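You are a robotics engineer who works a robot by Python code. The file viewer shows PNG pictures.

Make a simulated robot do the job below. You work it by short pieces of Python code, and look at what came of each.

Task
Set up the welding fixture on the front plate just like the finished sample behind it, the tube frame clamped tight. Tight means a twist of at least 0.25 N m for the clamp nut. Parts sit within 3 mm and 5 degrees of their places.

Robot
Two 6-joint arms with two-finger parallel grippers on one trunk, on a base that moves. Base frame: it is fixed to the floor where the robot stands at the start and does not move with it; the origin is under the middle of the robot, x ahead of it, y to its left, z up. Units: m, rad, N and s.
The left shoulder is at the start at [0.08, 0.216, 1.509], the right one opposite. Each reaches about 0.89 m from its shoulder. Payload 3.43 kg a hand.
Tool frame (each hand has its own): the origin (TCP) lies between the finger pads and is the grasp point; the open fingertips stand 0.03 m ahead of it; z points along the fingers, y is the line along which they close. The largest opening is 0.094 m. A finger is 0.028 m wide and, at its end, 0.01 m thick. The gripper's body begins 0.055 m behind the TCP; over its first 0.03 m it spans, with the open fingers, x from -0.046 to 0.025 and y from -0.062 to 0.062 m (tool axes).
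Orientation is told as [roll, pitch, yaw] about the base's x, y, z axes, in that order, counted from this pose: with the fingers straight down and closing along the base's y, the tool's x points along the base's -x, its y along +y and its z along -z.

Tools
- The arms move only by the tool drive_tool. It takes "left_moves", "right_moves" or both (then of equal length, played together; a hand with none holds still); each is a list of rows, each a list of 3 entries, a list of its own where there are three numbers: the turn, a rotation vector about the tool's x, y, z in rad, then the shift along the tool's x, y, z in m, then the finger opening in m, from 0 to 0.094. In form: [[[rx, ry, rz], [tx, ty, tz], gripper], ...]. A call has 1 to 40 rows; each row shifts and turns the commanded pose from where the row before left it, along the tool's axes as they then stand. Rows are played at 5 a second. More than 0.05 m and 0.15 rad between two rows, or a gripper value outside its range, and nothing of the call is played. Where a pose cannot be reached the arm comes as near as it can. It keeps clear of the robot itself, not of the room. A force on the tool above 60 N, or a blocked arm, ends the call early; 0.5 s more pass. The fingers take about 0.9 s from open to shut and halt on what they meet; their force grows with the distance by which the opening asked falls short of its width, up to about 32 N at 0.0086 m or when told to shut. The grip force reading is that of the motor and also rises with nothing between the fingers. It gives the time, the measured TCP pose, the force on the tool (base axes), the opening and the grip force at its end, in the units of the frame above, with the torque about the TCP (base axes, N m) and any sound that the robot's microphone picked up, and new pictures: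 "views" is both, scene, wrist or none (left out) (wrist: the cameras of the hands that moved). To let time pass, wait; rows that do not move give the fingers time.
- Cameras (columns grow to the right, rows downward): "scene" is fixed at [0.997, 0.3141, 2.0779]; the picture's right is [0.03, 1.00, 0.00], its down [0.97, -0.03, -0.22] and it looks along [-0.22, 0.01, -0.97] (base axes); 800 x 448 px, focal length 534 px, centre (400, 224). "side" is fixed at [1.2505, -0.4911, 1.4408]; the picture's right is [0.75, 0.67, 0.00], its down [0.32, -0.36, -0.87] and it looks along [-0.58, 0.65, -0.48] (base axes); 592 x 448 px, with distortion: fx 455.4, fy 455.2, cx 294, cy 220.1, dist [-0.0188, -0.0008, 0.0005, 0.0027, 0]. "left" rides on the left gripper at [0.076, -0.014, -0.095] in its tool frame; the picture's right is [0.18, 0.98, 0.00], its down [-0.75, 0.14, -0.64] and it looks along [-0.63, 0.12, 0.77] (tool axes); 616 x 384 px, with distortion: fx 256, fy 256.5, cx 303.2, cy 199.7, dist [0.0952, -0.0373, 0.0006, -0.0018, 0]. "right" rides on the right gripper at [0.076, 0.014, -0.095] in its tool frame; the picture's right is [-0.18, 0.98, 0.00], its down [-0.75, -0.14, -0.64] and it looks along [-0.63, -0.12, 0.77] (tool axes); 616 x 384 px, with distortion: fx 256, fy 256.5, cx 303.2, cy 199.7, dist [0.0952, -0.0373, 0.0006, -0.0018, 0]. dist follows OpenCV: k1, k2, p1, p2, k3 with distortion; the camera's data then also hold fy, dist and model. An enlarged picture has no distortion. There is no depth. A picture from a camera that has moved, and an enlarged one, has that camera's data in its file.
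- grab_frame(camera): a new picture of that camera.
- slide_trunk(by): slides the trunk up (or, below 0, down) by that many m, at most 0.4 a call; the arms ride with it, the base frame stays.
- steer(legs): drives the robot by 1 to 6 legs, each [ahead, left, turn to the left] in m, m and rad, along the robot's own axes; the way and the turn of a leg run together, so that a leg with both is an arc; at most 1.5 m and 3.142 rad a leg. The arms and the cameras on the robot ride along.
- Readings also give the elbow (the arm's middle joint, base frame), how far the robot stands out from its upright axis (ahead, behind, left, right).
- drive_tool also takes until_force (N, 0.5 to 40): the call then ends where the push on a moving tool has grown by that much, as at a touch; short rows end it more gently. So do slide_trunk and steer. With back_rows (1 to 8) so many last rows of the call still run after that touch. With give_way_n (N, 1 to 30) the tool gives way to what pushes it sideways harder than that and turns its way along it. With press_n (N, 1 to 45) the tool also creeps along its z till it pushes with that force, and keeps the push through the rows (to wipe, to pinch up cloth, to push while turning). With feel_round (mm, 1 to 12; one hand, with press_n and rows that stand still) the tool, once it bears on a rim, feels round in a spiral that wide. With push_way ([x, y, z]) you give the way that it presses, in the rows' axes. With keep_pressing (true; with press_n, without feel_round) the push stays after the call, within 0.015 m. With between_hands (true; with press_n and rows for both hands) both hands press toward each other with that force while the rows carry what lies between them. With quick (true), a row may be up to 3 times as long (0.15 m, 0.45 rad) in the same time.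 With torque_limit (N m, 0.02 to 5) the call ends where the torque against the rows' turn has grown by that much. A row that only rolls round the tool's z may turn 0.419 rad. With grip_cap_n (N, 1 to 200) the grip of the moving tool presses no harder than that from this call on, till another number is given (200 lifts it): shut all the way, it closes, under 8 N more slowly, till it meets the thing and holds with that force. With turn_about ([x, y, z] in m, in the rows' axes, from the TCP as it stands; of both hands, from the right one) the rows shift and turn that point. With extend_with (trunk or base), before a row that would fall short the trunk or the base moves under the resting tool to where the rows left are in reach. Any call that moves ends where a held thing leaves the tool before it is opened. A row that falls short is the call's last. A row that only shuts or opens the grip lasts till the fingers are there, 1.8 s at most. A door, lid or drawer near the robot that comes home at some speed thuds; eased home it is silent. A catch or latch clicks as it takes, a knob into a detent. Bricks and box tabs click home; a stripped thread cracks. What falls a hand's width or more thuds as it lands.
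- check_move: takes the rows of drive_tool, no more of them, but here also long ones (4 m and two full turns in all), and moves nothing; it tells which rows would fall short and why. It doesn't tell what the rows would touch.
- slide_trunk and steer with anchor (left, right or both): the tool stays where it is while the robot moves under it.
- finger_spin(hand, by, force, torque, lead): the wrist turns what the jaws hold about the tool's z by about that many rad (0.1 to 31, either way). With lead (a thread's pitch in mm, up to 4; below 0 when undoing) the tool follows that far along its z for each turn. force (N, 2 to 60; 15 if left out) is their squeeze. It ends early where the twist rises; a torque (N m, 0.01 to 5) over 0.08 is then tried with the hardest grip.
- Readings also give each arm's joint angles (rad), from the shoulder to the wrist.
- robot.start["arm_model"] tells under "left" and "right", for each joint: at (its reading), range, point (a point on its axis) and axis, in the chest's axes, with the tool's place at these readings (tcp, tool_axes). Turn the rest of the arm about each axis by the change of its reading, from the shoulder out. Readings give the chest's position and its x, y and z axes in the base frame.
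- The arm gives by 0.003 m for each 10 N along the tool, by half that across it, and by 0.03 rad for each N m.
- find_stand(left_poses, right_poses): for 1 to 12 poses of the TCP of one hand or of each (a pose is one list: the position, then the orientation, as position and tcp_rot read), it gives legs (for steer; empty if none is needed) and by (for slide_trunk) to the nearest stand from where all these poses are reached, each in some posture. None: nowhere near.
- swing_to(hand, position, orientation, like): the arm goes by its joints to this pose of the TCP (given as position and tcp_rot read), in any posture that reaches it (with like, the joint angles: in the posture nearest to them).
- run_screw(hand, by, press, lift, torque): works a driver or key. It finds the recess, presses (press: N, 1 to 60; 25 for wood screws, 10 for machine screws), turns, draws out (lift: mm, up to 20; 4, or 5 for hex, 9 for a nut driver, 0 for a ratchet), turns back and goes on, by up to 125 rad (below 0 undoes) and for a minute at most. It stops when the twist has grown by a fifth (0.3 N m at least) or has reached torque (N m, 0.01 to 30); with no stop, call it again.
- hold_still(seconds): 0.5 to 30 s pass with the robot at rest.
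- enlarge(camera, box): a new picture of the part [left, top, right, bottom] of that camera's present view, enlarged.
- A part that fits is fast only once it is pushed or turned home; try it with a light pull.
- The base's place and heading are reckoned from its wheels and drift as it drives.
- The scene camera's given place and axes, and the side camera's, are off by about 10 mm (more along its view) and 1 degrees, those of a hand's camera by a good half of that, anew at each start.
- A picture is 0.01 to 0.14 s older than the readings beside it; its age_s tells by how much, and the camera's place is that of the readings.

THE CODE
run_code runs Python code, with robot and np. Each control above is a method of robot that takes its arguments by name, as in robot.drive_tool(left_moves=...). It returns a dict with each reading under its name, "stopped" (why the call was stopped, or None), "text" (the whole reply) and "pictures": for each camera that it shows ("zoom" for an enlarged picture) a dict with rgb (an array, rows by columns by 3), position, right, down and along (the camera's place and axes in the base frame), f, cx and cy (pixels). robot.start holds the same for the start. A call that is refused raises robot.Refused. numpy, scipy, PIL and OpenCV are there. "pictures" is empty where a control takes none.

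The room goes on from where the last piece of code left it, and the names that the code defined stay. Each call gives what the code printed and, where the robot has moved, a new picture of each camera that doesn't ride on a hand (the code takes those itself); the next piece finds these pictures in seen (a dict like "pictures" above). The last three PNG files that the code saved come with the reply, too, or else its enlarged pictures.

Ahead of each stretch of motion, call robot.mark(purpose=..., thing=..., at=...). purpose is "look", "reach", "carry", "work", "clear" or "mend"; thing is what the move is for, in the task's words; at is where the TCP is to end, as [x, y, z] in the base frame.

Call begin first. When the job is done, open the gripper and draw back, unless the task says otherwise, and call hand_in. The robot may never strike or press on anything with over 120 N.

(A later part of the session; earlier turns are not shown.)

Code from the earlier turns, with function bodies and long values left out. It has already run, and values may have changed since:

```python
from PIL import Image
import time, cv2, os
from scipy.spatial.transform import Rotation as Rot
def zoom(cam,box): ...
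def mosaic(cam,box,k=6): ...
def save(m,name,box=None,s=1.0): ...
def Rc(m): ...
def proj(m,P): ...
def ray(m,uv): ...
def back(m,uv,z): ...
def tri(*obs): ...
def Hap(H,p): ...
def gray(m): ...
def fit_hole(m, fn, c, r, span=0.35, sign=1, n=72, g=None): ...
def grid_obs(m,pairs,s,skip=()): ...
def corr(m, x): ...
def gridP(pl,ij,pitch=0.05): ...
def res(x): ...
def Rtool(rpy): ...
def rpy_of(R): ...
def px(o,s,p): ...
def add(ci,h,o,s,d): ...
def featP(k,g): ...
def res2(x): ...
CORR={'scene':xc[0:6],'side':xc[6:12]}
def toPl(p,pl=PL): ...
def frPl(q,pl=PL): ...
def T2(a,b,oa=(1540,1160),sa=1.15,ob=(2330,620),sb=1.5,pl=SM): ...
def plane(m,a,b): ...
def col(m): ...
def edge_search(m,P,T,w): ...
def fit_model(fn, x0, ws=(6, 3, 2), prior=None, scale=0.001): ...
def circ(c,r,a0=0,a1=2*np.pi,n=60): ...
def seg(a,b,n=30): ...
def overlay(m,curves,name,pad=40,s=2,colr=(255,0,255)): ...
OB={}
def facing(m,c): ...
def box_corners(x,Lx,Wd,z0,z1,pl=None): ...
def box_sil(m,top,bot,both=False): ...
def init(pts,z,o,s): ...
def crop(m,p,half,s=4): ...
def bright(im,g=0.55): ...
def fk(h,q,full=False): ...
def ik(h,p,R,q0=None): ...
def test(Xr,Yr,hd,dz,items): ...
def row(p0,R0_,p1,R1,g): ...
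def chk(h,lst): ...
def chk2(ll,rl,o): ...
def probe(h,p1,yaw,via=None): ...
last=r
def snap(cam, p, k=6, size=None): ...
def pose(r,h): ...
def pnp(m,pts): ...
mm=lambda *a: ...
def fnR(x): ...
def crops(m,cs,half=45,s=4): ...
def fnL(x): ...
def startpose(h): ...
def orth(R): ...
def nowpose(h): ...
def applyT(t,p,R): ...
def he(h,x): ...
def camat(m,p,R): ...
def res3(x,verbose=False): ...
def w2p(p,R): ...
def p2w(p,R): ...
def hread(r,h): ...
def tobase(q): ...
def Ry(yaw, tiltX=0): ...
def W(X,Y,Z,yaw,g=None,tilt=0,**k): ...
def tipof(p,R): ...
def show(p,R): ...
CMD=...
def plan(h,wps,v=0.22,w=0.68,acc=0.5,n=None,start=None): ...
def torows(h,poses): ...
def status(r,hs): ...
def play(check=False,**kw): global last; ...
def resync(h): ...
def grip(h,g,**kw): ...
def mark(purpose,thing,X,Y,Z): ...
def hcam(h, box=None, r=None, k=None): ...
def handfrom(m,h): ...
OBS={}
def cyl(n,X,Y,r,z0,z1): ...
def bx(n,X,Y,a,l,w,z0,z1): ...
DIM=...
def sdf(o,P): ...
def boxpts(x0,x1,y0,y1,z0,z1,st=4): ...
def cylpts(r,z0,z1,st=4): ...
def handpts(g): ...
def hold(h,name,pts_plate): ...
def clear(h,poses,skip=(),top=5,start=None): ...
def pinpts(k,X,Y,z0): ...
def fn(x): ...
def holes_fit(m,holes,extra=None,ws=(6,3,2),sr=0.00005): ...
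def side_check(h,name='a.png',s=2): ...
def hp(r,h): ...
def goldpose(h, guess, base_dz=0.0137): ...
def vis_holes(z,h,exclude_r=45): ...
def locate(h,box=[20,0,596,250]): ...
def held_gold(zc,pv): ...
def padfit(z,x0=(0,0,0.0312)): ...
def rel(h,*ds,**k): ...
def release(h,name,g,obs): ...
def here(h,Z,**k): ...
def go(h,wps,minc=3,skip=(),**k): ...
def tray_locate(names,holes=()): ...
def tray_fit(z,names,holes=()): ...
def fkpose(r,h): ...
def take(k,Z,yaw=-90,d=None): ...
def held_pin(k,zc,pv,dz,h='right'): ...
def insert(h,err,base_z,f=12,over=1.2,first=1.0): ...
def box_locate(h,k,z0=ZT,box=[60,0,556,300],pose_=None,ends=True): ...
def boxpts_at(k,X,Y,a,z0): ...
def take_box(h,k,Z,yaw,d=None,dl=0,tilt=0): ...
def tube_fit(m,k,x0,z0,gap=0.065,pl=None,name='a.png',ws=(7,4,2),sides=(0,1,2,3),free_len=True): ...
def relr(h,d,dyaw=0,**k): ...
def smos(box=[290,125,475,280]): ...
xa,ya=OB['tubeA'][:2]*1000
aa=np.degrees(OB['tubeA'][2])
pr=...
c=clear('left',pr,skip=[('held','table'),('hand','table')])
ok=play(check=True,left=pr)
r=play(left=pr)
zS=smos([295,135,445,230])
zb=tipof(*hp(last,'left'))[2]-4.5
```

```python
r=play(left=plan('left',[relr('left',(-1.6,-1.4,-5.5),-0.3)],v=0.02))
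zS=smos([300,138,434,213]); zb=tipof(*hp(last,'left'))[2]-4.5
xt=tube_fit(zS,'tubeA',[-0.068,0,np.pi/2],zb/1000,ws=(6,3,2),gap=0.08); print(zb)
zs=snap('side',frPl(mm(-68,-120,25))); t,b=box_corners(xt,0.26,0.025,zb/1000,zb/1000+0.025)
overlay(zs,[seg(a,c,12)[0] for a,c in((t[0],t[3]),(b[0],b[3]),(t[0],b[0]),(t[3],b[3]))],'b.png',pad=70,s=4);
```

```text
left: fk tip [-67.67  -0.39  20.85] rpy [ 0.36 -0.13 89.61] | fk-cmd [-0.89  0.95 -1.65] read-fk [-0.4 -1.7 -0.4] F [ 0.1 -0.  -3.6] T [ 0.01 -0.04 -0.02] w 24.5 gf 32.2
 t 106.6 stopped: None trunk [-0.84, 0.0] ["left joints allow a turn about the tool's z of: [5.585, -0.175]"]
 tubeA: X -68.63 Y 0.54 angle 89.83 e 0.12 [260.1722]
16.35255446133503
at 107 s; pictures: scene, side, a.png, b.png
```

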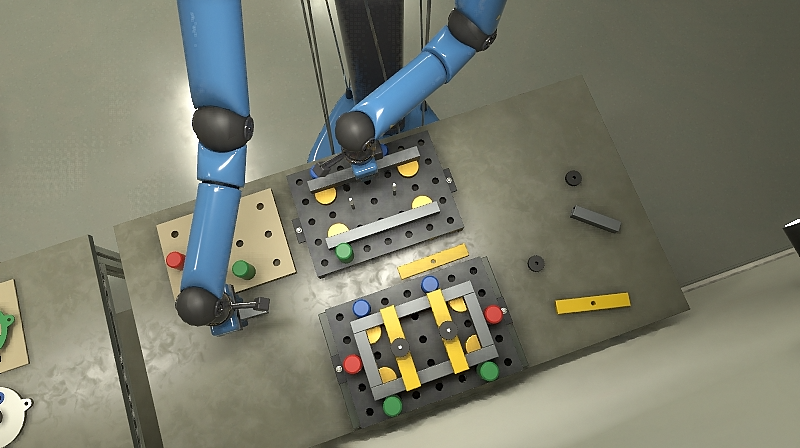

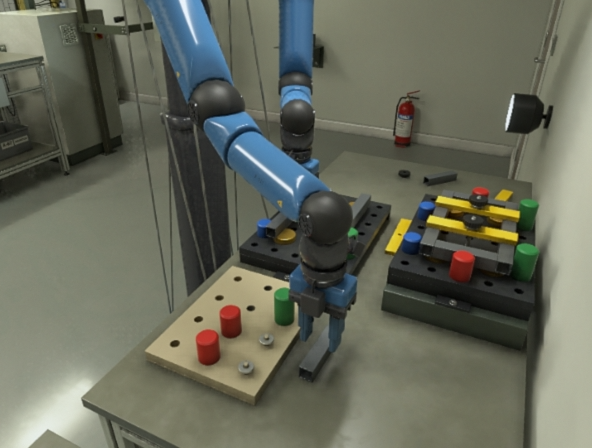

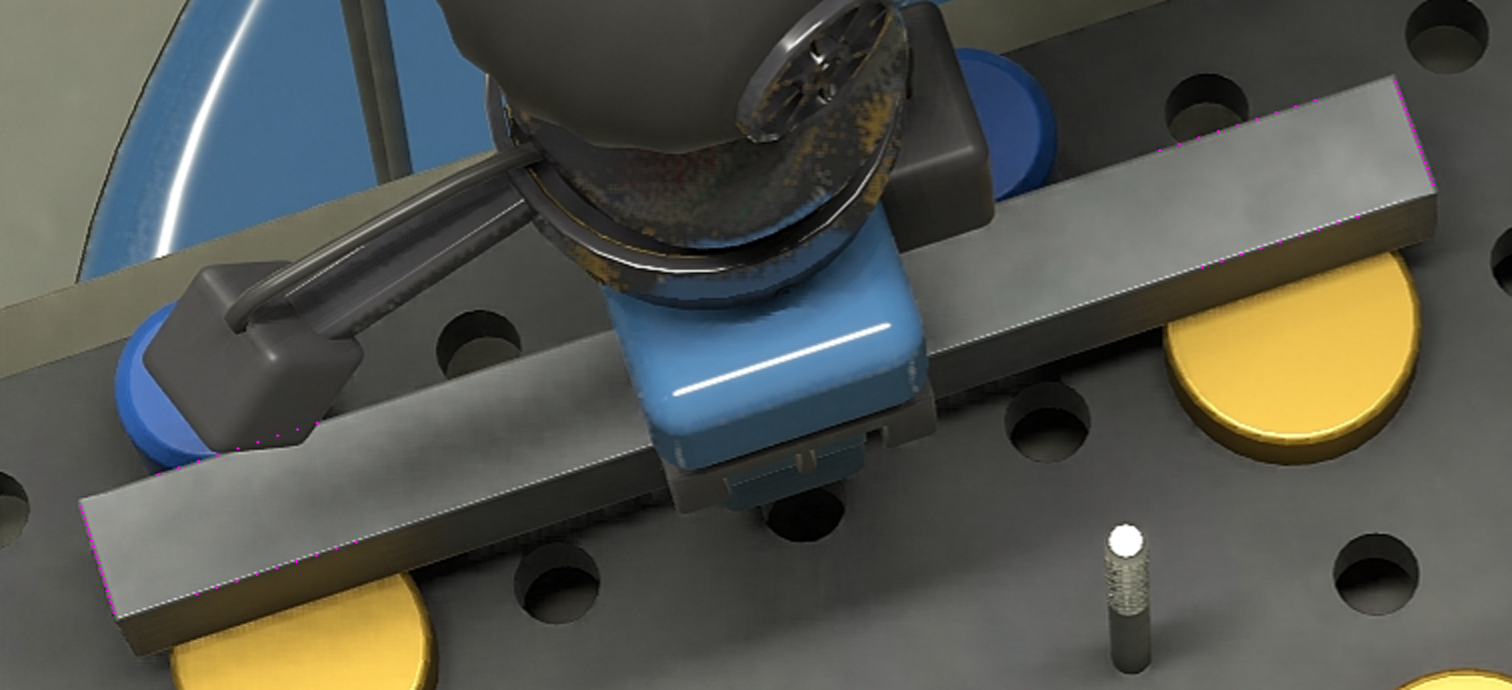

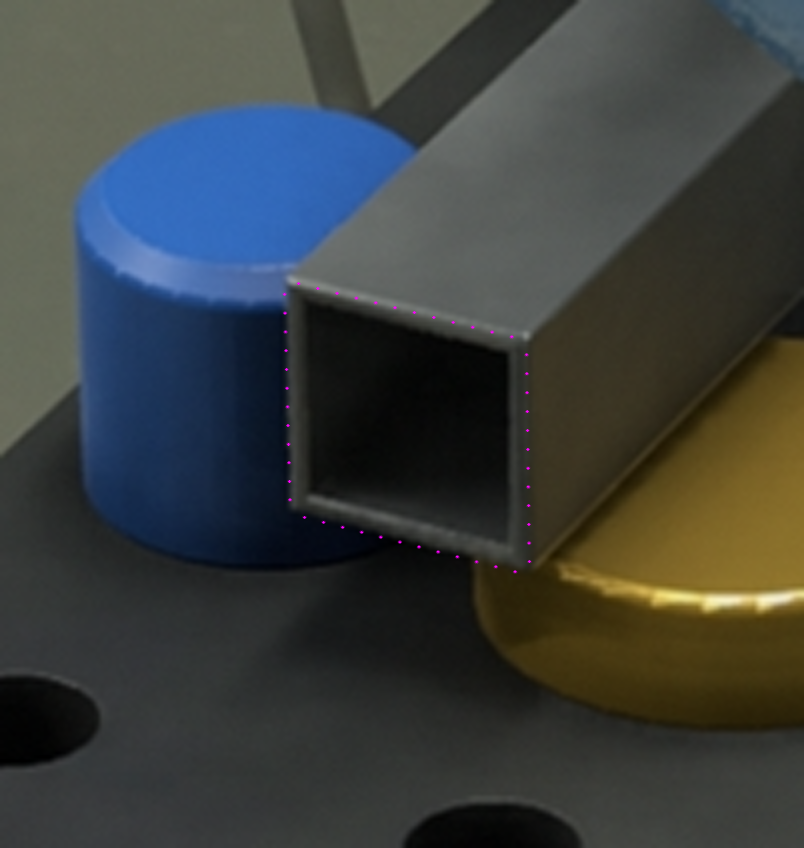

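```python
r=play(left=plan('left',[relr('left',(0.1,-0.4,-4.2))],v=0.01),until_force=6)
if r['stopped']: resync('left')
assert r['left_force'][2]>-2.5
mark('clear','front long tube',-68,0,60)
release('left','tubeA',38,('b',-68.4,0,np.pi/2,260,25,14,39)); resync('left')
xa,ya=OB['shortL'][:2]*1000; aa=np.degrees(OB['shortL'][2])
mark('reach','left short tube',xa,ya,-36)
pr=plan('left',[here('left',66,b=0.016),W(-52,105,66,82,b=0.05),W(xa,ya,45,aa,42,b=0.03),W(xa,ya,-2,aa)])
assert clear('left',pr)>2 and play(check=True,left=pr)
r=play(left=pr)
zS=smos([300,138,434,213]); xtA=tube_fit(zS,'tubeA',[-0.0684,0,np.pi/2],0.014,gap=0.0,ws=(6,3,2))
Image.fromarray(box_locate('left','shortL')).save('b.png')
```

```text
left: fk tip [-66.83  -1.35  17.94] rpy [ 0.16  0.28 89.67] | fk-cmd [-0.25  0.6  -0.36] read-fk [-0.2 -0.5 -0.4] F [ 0.2  0.4 -2.2] T [-0.23 -0.03  0.05] w 24.5 gf 32.1
 t 107.5 stopped: None trunk [-0.84, 0.0] ["left joints allow a turn about the tool's z of: [5.585, -0.175]"]
 left: fk tip [-66.62  -1.45  17.4 ] rpy [ 0.08 -0.2  89.77] | fk-cmd [-0.08  0.24 -0.9 ] read-fk [ 0.1 -0.6 -1.4] F [-0.5  0.1  0.7] T [ 0.01 -0.01 -0.01] w 38.9 gf 0.1
 t 108.3 stopped: None trunk [-0.84, 0.0] ["left joints allow a turn about the tool's z of: [5.585, -0.175]"]
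 clear: [(4.6, 'hand', 'tubeA', 'row1'), (15.5, 'hand', 'shortL', 'row17'), (19.0, 'hand', 'blue2', 'row2'), (19.2, 'hand', 'plate', 'row1'), (23.4, 'hand', 'stud2', 'row4')]
17 rows: every row is in reach
 left: fk tip [204.37 473.75  -3.12] rpy [ 0.17  0.09 49.55] | fk-cmd [ 0.95 -1.33 -1.12] read-fk [-0.2 -2.1 -0.9] F [ 0.3 -0.8  0. ] T [ 0.01 -0.04  0.01] w 41.5 gf 0.0
 t 112.1 stopped: None trunk [-0.84, 0.0] ["left joints allow a turn about the tool's z of: [3.491, -2.443]"]
 tubeA: X -67.66 Y -0.30 angle 89.75 e 0.23 [260.0613]
at 112 s; pictures: scene, side, a.png, b.png
```

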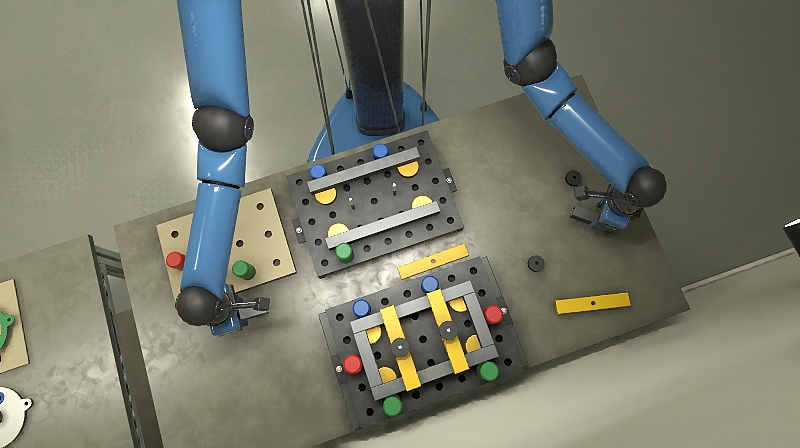

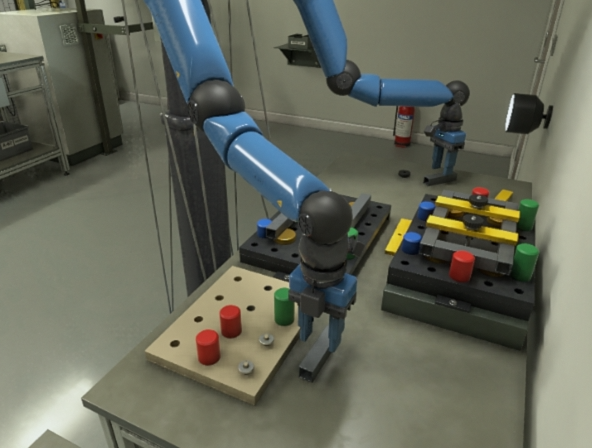

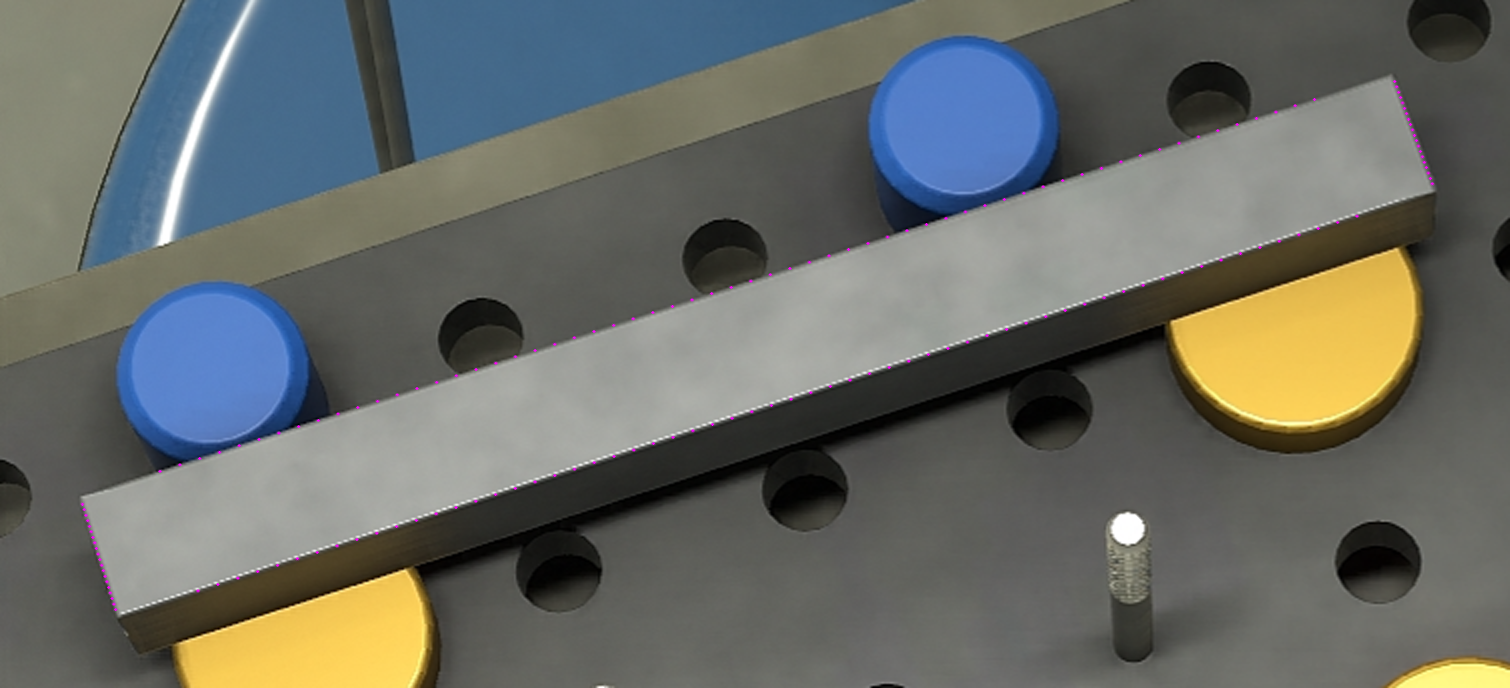

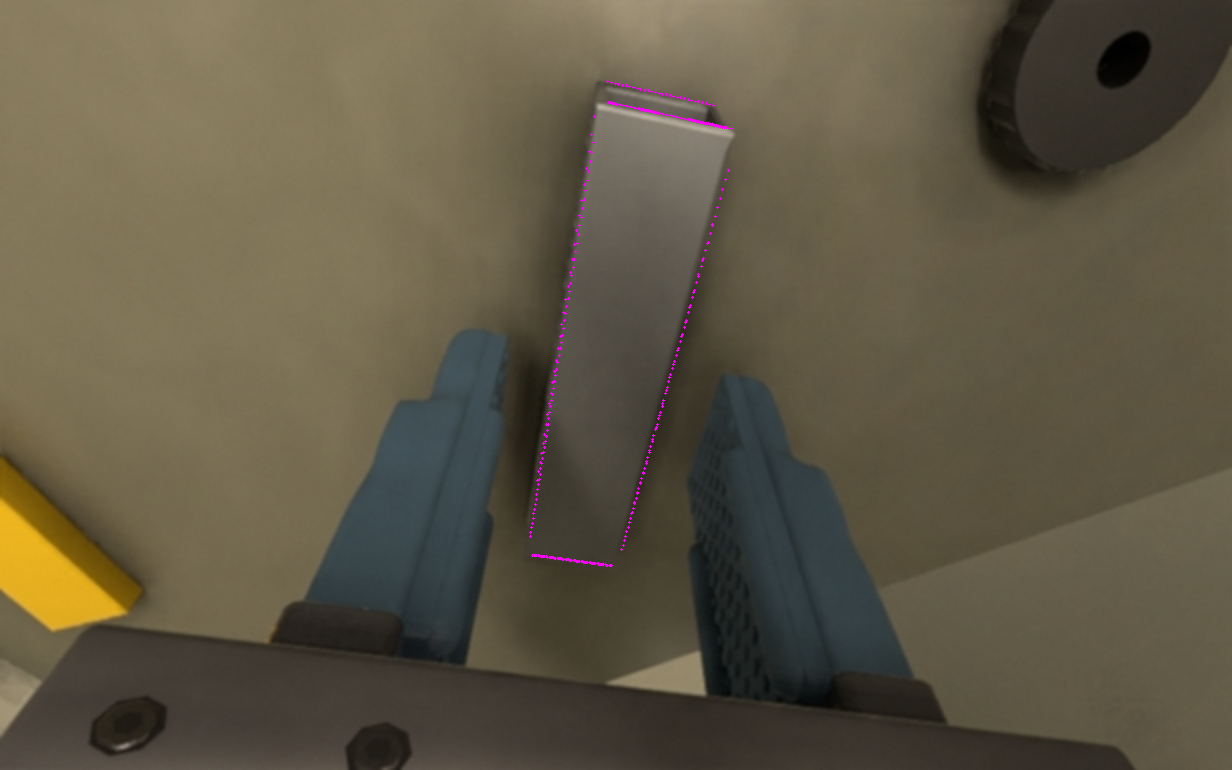

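```python
OBS['tubeA']=('b',-67.66,-0.3,np.radians(89.75),260,25,14,39); OBS['tubeB']=('b',67.92,0.06,np.radians(90.12),260,25,14,39)
take_box('left','shortL',-36,aa)
mark('carry','left short tube',0,118,18)
pr=plan('left',[here('left',-20,v=0.08,b=0),here('left',45,b=0.03),W(30,200,72,0,tilt=4,b=0.05),W(2,118,72,0,tilt=4,b=0.015),W(2,118,51,0,tilt=4,v=0.08)],v=0.2,acc=0.4,w=0.6)
c=clear('left',pr,skip=[('held','table'),('hand','table')]); ok=play(check=True,left=pr)
assert c>2.5 and ok
r=play(left=pr)
zS=snap('scene',frPl(mm(20,118,50))); save(zS,'a.png',s=1.8)
zh=hcam('left',[120,0,500,237]); save(zh,'b.png',s=2)
```

```text
clear: [(4.0, 'hand', 'table', 'row3'), (8.5, 'hand', 'shortL', 'row3'), (59.7, 'hand', 'nutA', 'row3'), (121.4, 'hand', 'nutB', 'row3'), (138.0, 'hand', 'bar2', 'row3')]
 left: fk tip [202.5  475.9  -35.64] rpy [ 0.14  0.04 49.65] | fk-cmd [-0.94  0.81  0.36] read-fk [ 1.9 -1.  -1.3] F [-0.9 -0.8 -0.2] T [-0.01  0.    0.02] w 41.5 gf 0.1
 t 113.1 stopped: None trunk [-0.84, 0.0] ["left joints allow a turn about the tool's z of: [3.491, -2.443]"]
 left: fk tip [203.47 475.32 -35.36] rpy [ 0.14  0.04 49.53] | fk-cmd [0.02 0.23 0.64] read-fk [ 1.  -0.5 -1.8] F [-0.7 -0.1 -0.9] T [ 0.02 -0.04  0.02] w 24.1 gf 31.9
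 t 114.5 stopped: None trunk [-0.84, 0.0] ["left joints allow a turn about the tool's z of: [3.491, -2.443]"]
 clear: [(4.2, 'held', 'tubeA', 'row16'), (11.2, 'held', 'tubeB', 'row16'), (28.5, 'held', 'gold3', 'row16'), (34.0, 'held', 'gold4', 'row16'), (37.5, 'hand', 'stud2', 'row16')]
16 rows: every row is in reach
 left: fk tip [  1.69 118.88  52.62] rpy [-0.08 -3.99 -0.07] | fk-cmd [-0.31  0.92  1.62] read-fk [-0.7 -0.7 -1.6] F [ 0.5 -0.  -1.6] T [-0.    0.02  0.01] w 24.1 gf 31.5
 t 118.1 stopped: None trunk [-0.84, 0.0] ["left joints allow a turn about the tool's z of: [3.665, -2.269]"]
at 118 s; pictures: scene, side, a.png, b.png
```

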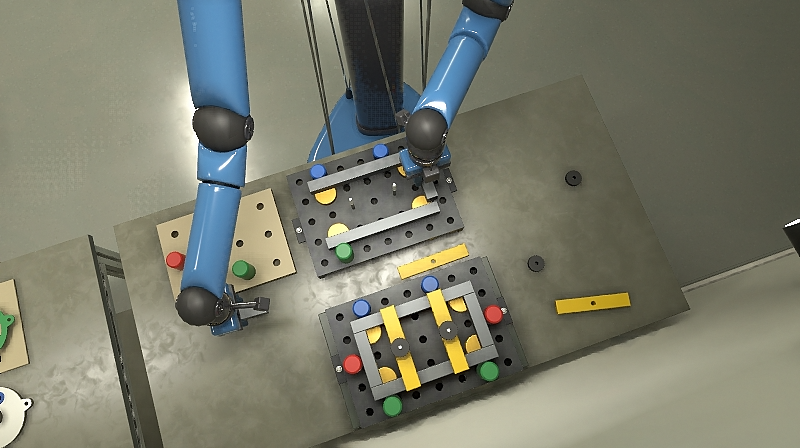

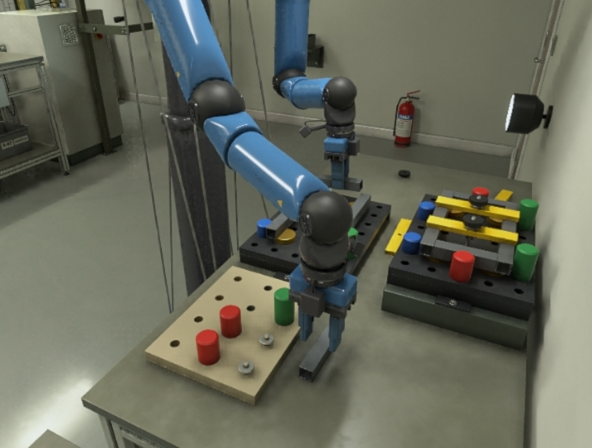

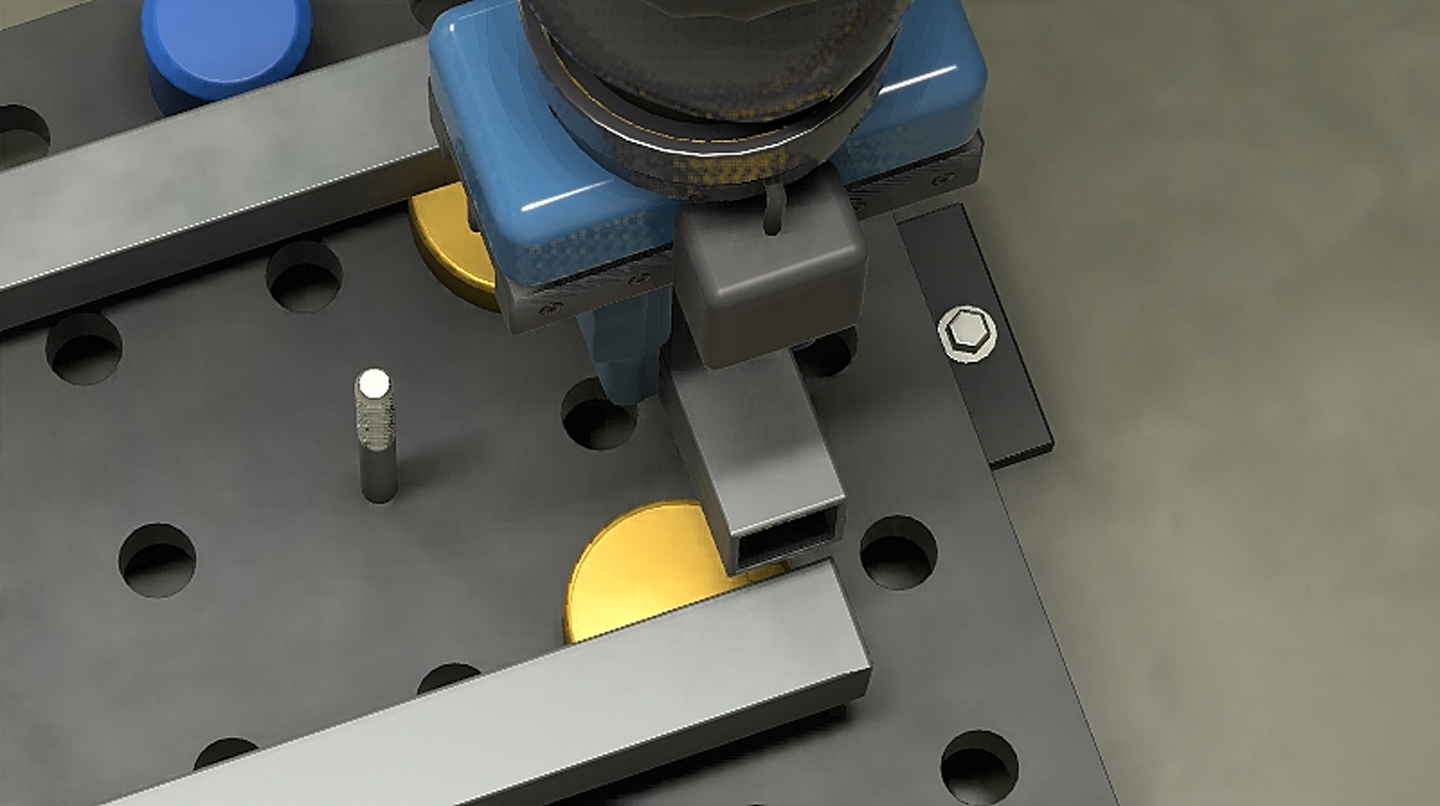

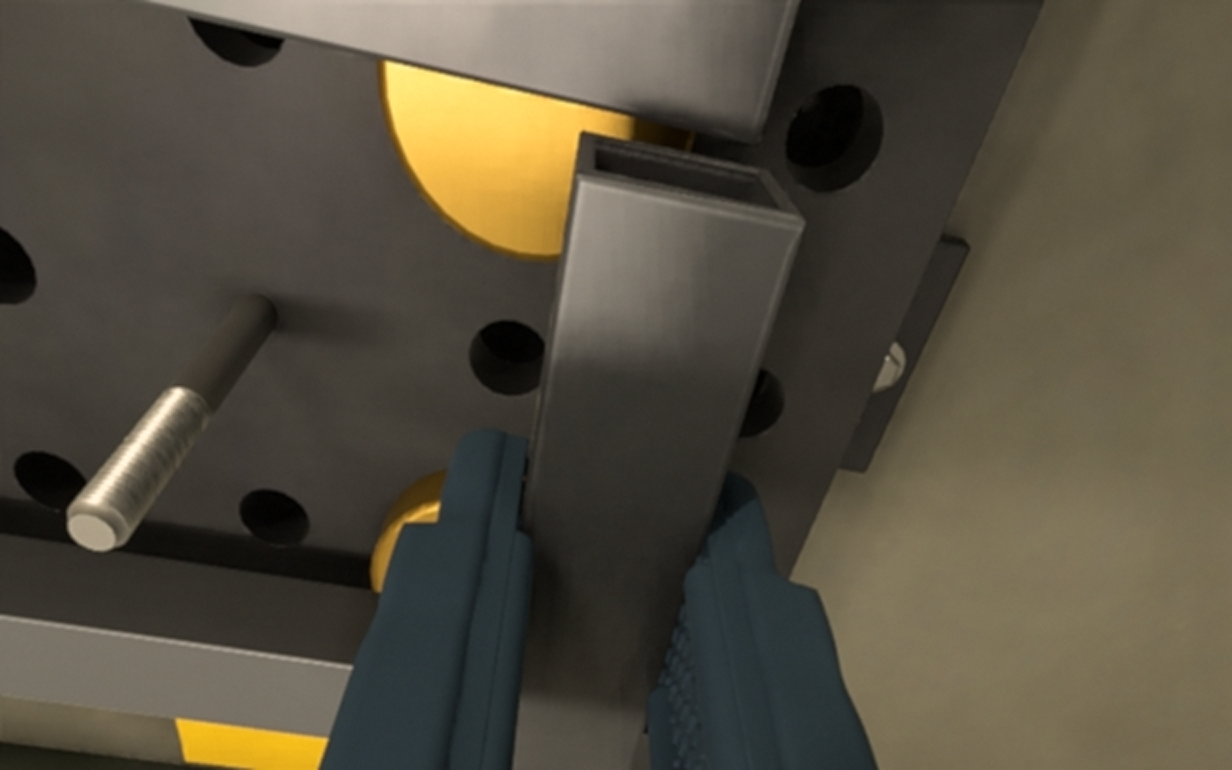

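```python
def box3(x,k):
    # x: centre of the bottom face, yaw, pitch (far end up), roll -> function of box coords (fractions)
    l,w_,hh=np.array(DIM[k])/1000
    R=Rot.from_euler('z',x[3]).as_matrix()@Rot.from_euler('y',-x[4]).as_matrix()@Rot.from_euler('x',x[5] if len(x)>5 else 0).as_matrix()
    return lambda a,b,c: frPl(x[:3]+R@np.array([a*l/2,b*(w_/2-0.00015),c*hh]))
def wire(B,n=25): return [seg(B(*p),B(*q),n)[0] for p,q in [((-1,s,c),(1,s,c)) for s in(-1,1) for c in(0,1)]+[((a,-1,c),(a,1,c)) for a in(-1,1) for c in(0,1)]+[((a,s,0),(a,s,1)) for a in(-1,1) for s in(-1,1)]]
def stack(ims,name,g=0.7):
    Hh=max(i.shape[0] for i in ims); Image.fromarray(bright(np.hstack([np.pad(i,((0,Hh-i.shape[0]),(0,0),(0,0))) for i in ims]),g)).save(name)
def fit_shortL(x0,zS,zD):
    def fn(x):
        B=box3(x,'shortL')
        return [(zS,*seg(B(1,-1,1),B(1,1,1))),(zS,*seg(B(1,-1,0),B(1,1,0))),(zS,*seg(B(0.4,1,1),B(1,1,1))),(zS,*seg(B(0.5,-1,1),B(1,-1,1))),
                (zD,*seg(B(0.4,-1,0),B(1,-1,0))),(zD,*seg(B(0.4,-1,1),B(1,-1,1))),(zD,*seg(B(1,-1,0),B(1,-1,1),12)),(zD,*seg(B(-1,-1,0),B(-0.4,-1,0)))]
    x,e,n=fit_model(fn,x0,ws=(5,3,2),prior=lambda x:np.repeat([(x[3]-x0[3])/0.005,(x[4]-x0[4])/0.005],3)); B=box3(x,'shortL')
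    print(' short',x[:3]*1000,np.degrees(x[3:]),e,'near',toPl(B(-1,0,0))*1000,'far',toPl(B(1,0,0))*1000); return x
zD=snap('side',frPl(mm(0,118,55)))
xs=fit_shortL([0.002,0.1185,0.0475,0,np.radians(4)],zS,zD)
stack([overlay(m,wire(box3(xs,'shortL')),None,s=2.5) for m in(zS,zD)],'a.png')
zh2=cv2.resize(zh['rgb'],None,fx=2,fy=2)
t,b=box_corners(xtA,0.26,0.025,0.014,0.039)
for P in wire(box3(xs,'shortL'))+[seg(t[i],t[(i+1)%4],100 if i%2==0 else 12)[0] for i in range(4)]:
    for u in (proj(zh,P)+0.5)*2:
        if abs(u).max()<4000: cv2.circle(zh2,(int(u[0]),int(u[1])),1,(255,0,255),-1)
Image.fromarray(zh2).save('b.png')
```

```text
short [  1.9625 119.3432  48.4501] [0.1979 3.3907] 0.4770534487124904 near [-52.4418 119.1553  45.2267] far [ 56.3667 119.5312  51.6735]
at 118 s; pictures: a.png, b.png
```

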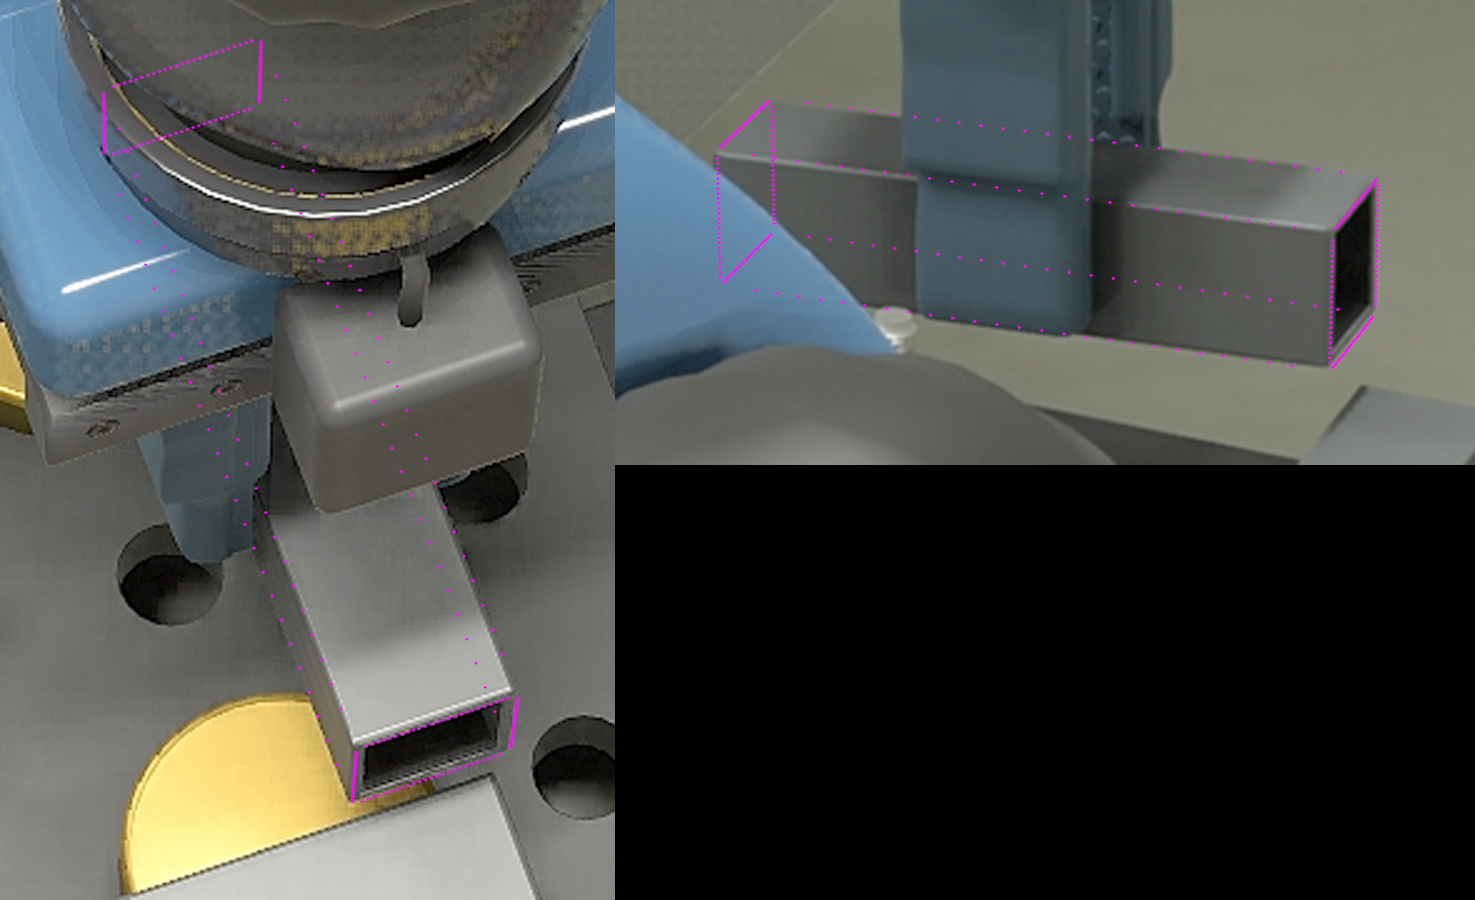

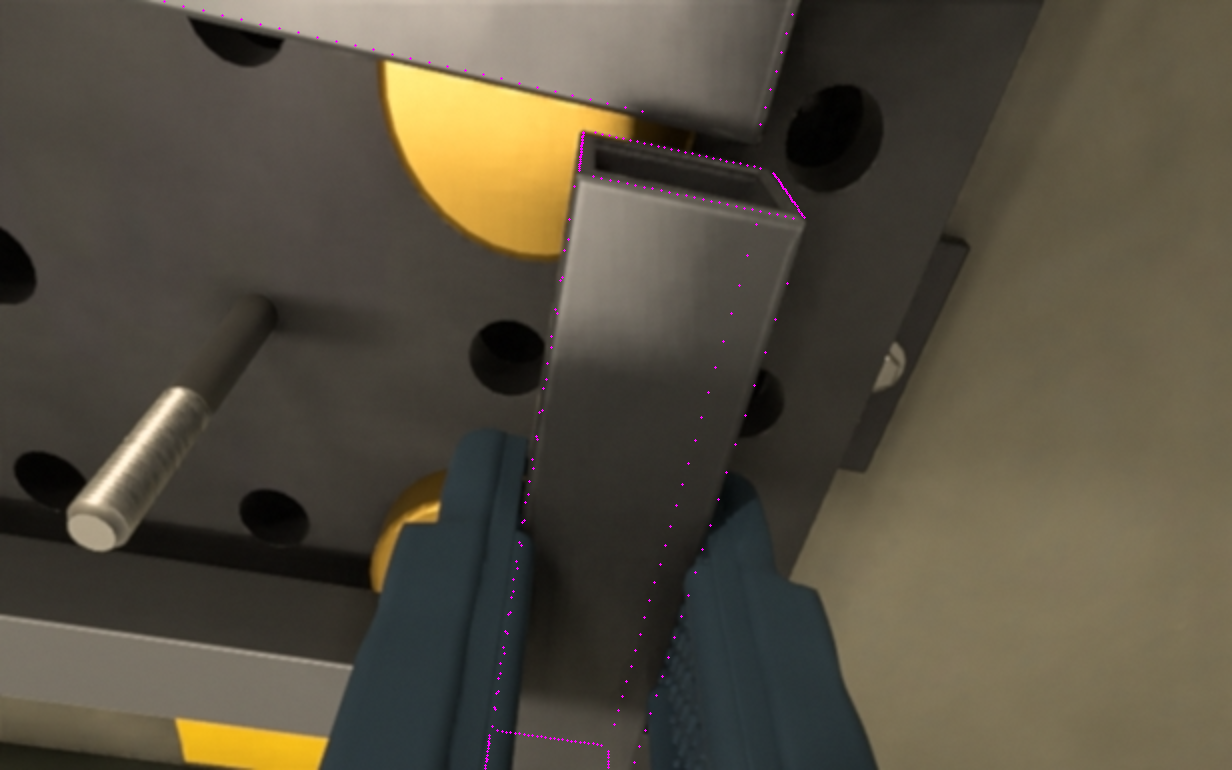

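```python
r=play(left=plan('left',[relr('left',(0,-1.1,-9.7),b=0.002),relr('left',(-2.8,-1.1,-10),v=0.008)],v=0.025),until_force=8)
if r['stopped']: resync('left')
zS=snap('scene',frPl(mm(0,100,40))); zD=snap('side',frPl(mm(0,118,45)))
p,R=hp(last,'left'); xs0=[*((tipof(p,R)+[0.1,0.4,-4.2])/1000),0,np.radians(3.8)]
xs=fit_shortL(xs0,zS,zD)
stack([overlay(m,wire(box3(xs,'shortL')),None,s=2.5) for m in(zS,zD)],'a.png')
zh=hcam('left',[120,0,500,237]); save(zh,'b.png',s=2)
zS2=smos([300,138,434,213]); tube_fit(zS2,'tubeA',xtA[:3],0.014,gap=0.0,ws=(5,3,2),name=None,sides=(0,2,3),free_len=False)
```

```text
left: fk tip [ -0.94 118.96  41.93] rpy [-0.02 -4.08 -0.03] | fk-cmd [-0.19  2.07  0.93] read-fk [ 0.1 -1.2 -0.8] F [-0.1 -0.2 -1.9] T [-0.03 -0.03  0.01] w 24.1 gf 32.1
 t 119.2 stopped: None trunk [-0.84, 0.0] ["left joints allow a turn about the tool's z of: [3.665, -2.269]"]
 short [ -0.5827 118.4283  38.5852] [0.4536 2.8577] 0.46979151599429314 near [-55.0132 117.9974  35.868 ] far [ 53.8478 118.8591  41.3024]
 tubeA: X -68.19 Y -0.30 angle 90.06 e 0.22 []
at 119 s; pictures: scene, side, a.png, b.png
```

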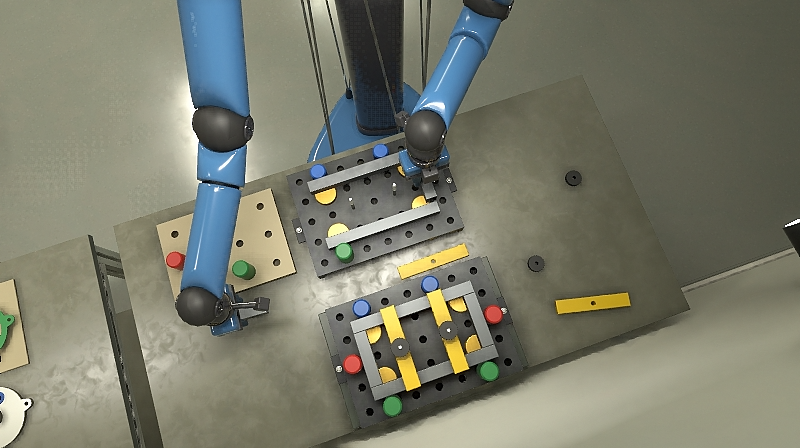

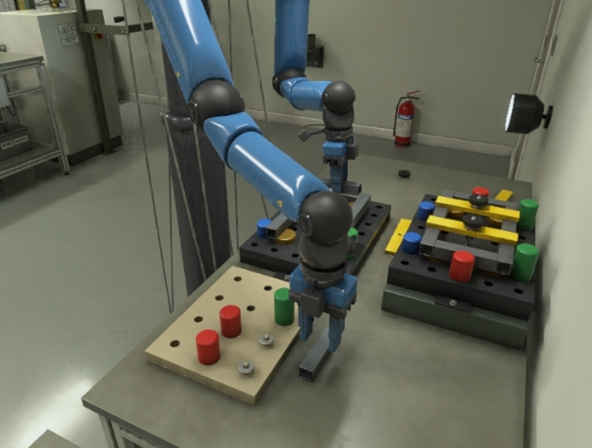

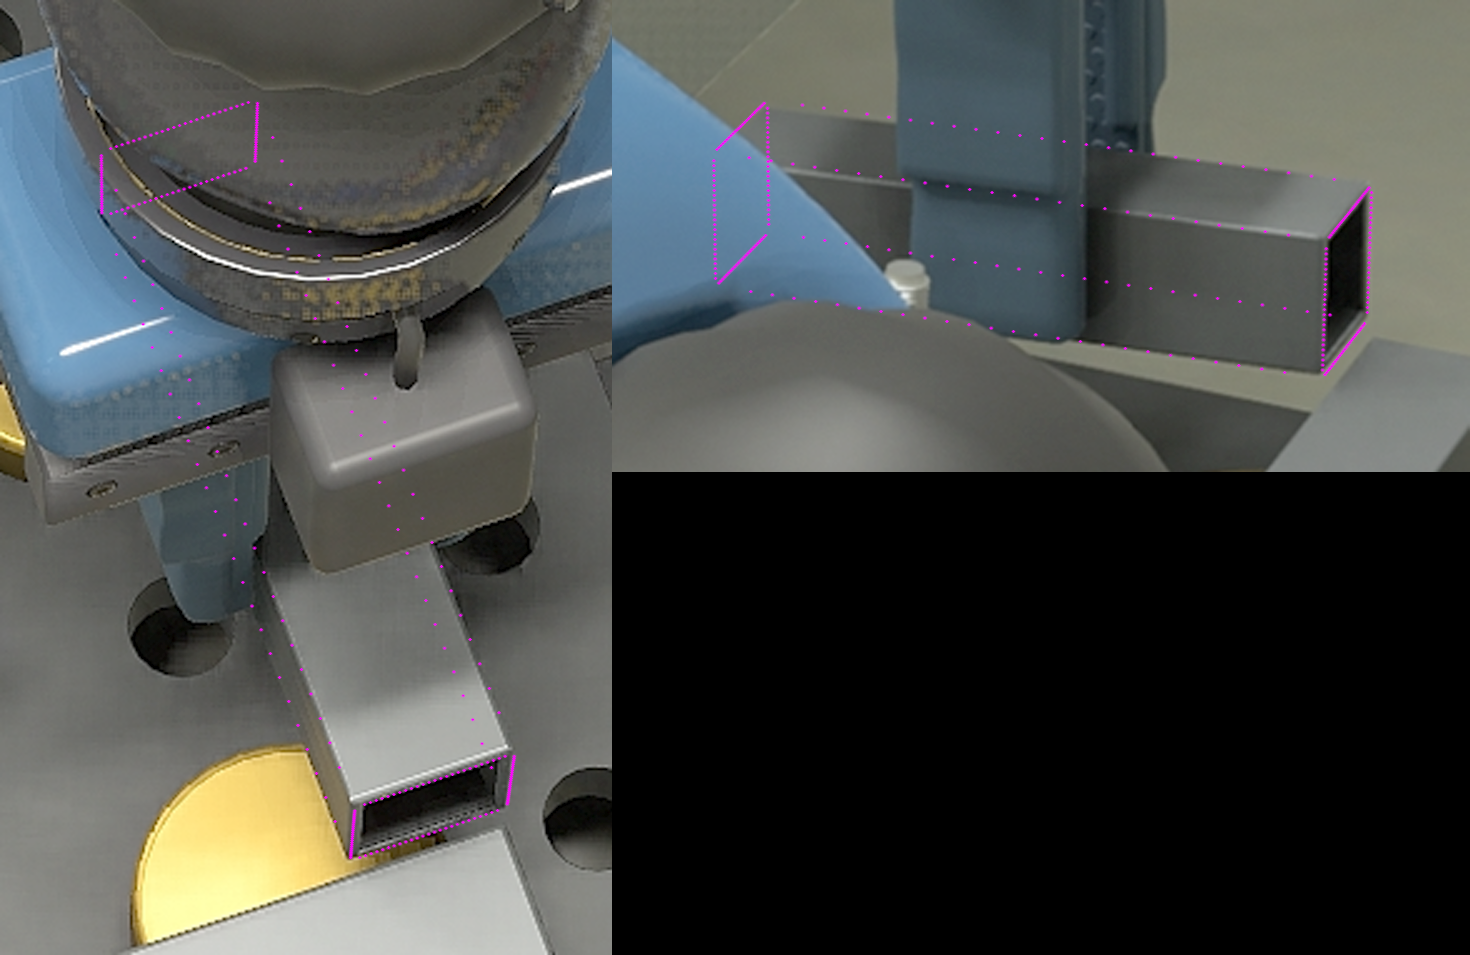

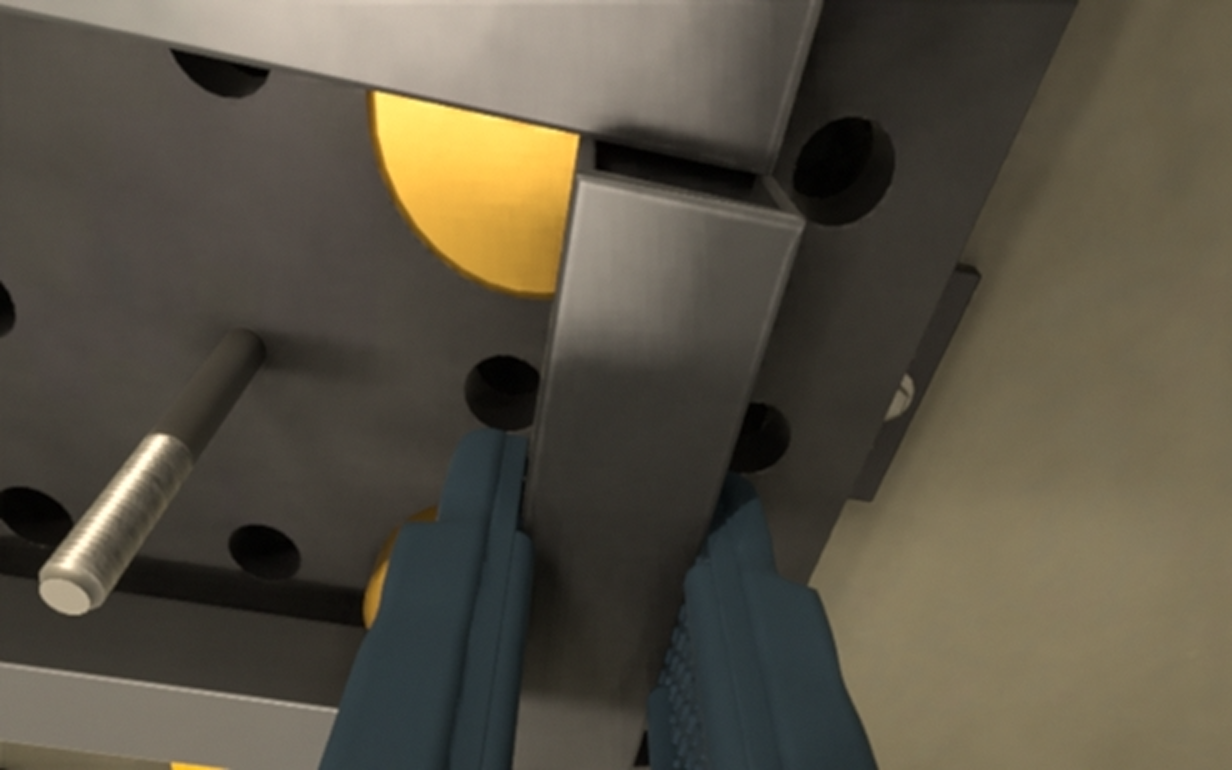

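```python
OBS['tubeA']=('b',-68.19,-0.3,np.radians(90.06),260,25,14,39)
t=tipof(*CMD['left'][:2])
pr=plan('left',[relr('left',(0.2,-0.2,-5.5),b=0),W(t[0]+0.9,t[1]-0.5,t[2]-20,0),W(t[0]+0.9,t[1]-0.5,t[2]-24.8,0)],v=0.014,w=0.07)
r=play(left=pr,until_force=6)
if r['stopped']: resync('left')
zS=snap('scene',frPl(mm(0,100,40))); save(zS,'a.png',s=1.8)
zh=hcam('left',[120,0,500,237]); save(zh,'b.png',s=2)
```

```text
left: fk tip [  0.22 116.97  18.12] rpy [ 0.08 -0.09 -0.06] | fk-cmd [0.07 0.53 1.92] read-fk [-0.7 -1.3 -0.7] F [0.7 0.1 0.9] T [-0.05  0.16  0.  ] w 24.1 gf 31.8
 t 121.7 stopped: None trunk [-0.84, 0.0] ["left joints allow a turn about the tool's z of: [3.665, -2.269]"]
at 122 s; pictures: scene, side, a.png, b.png
```

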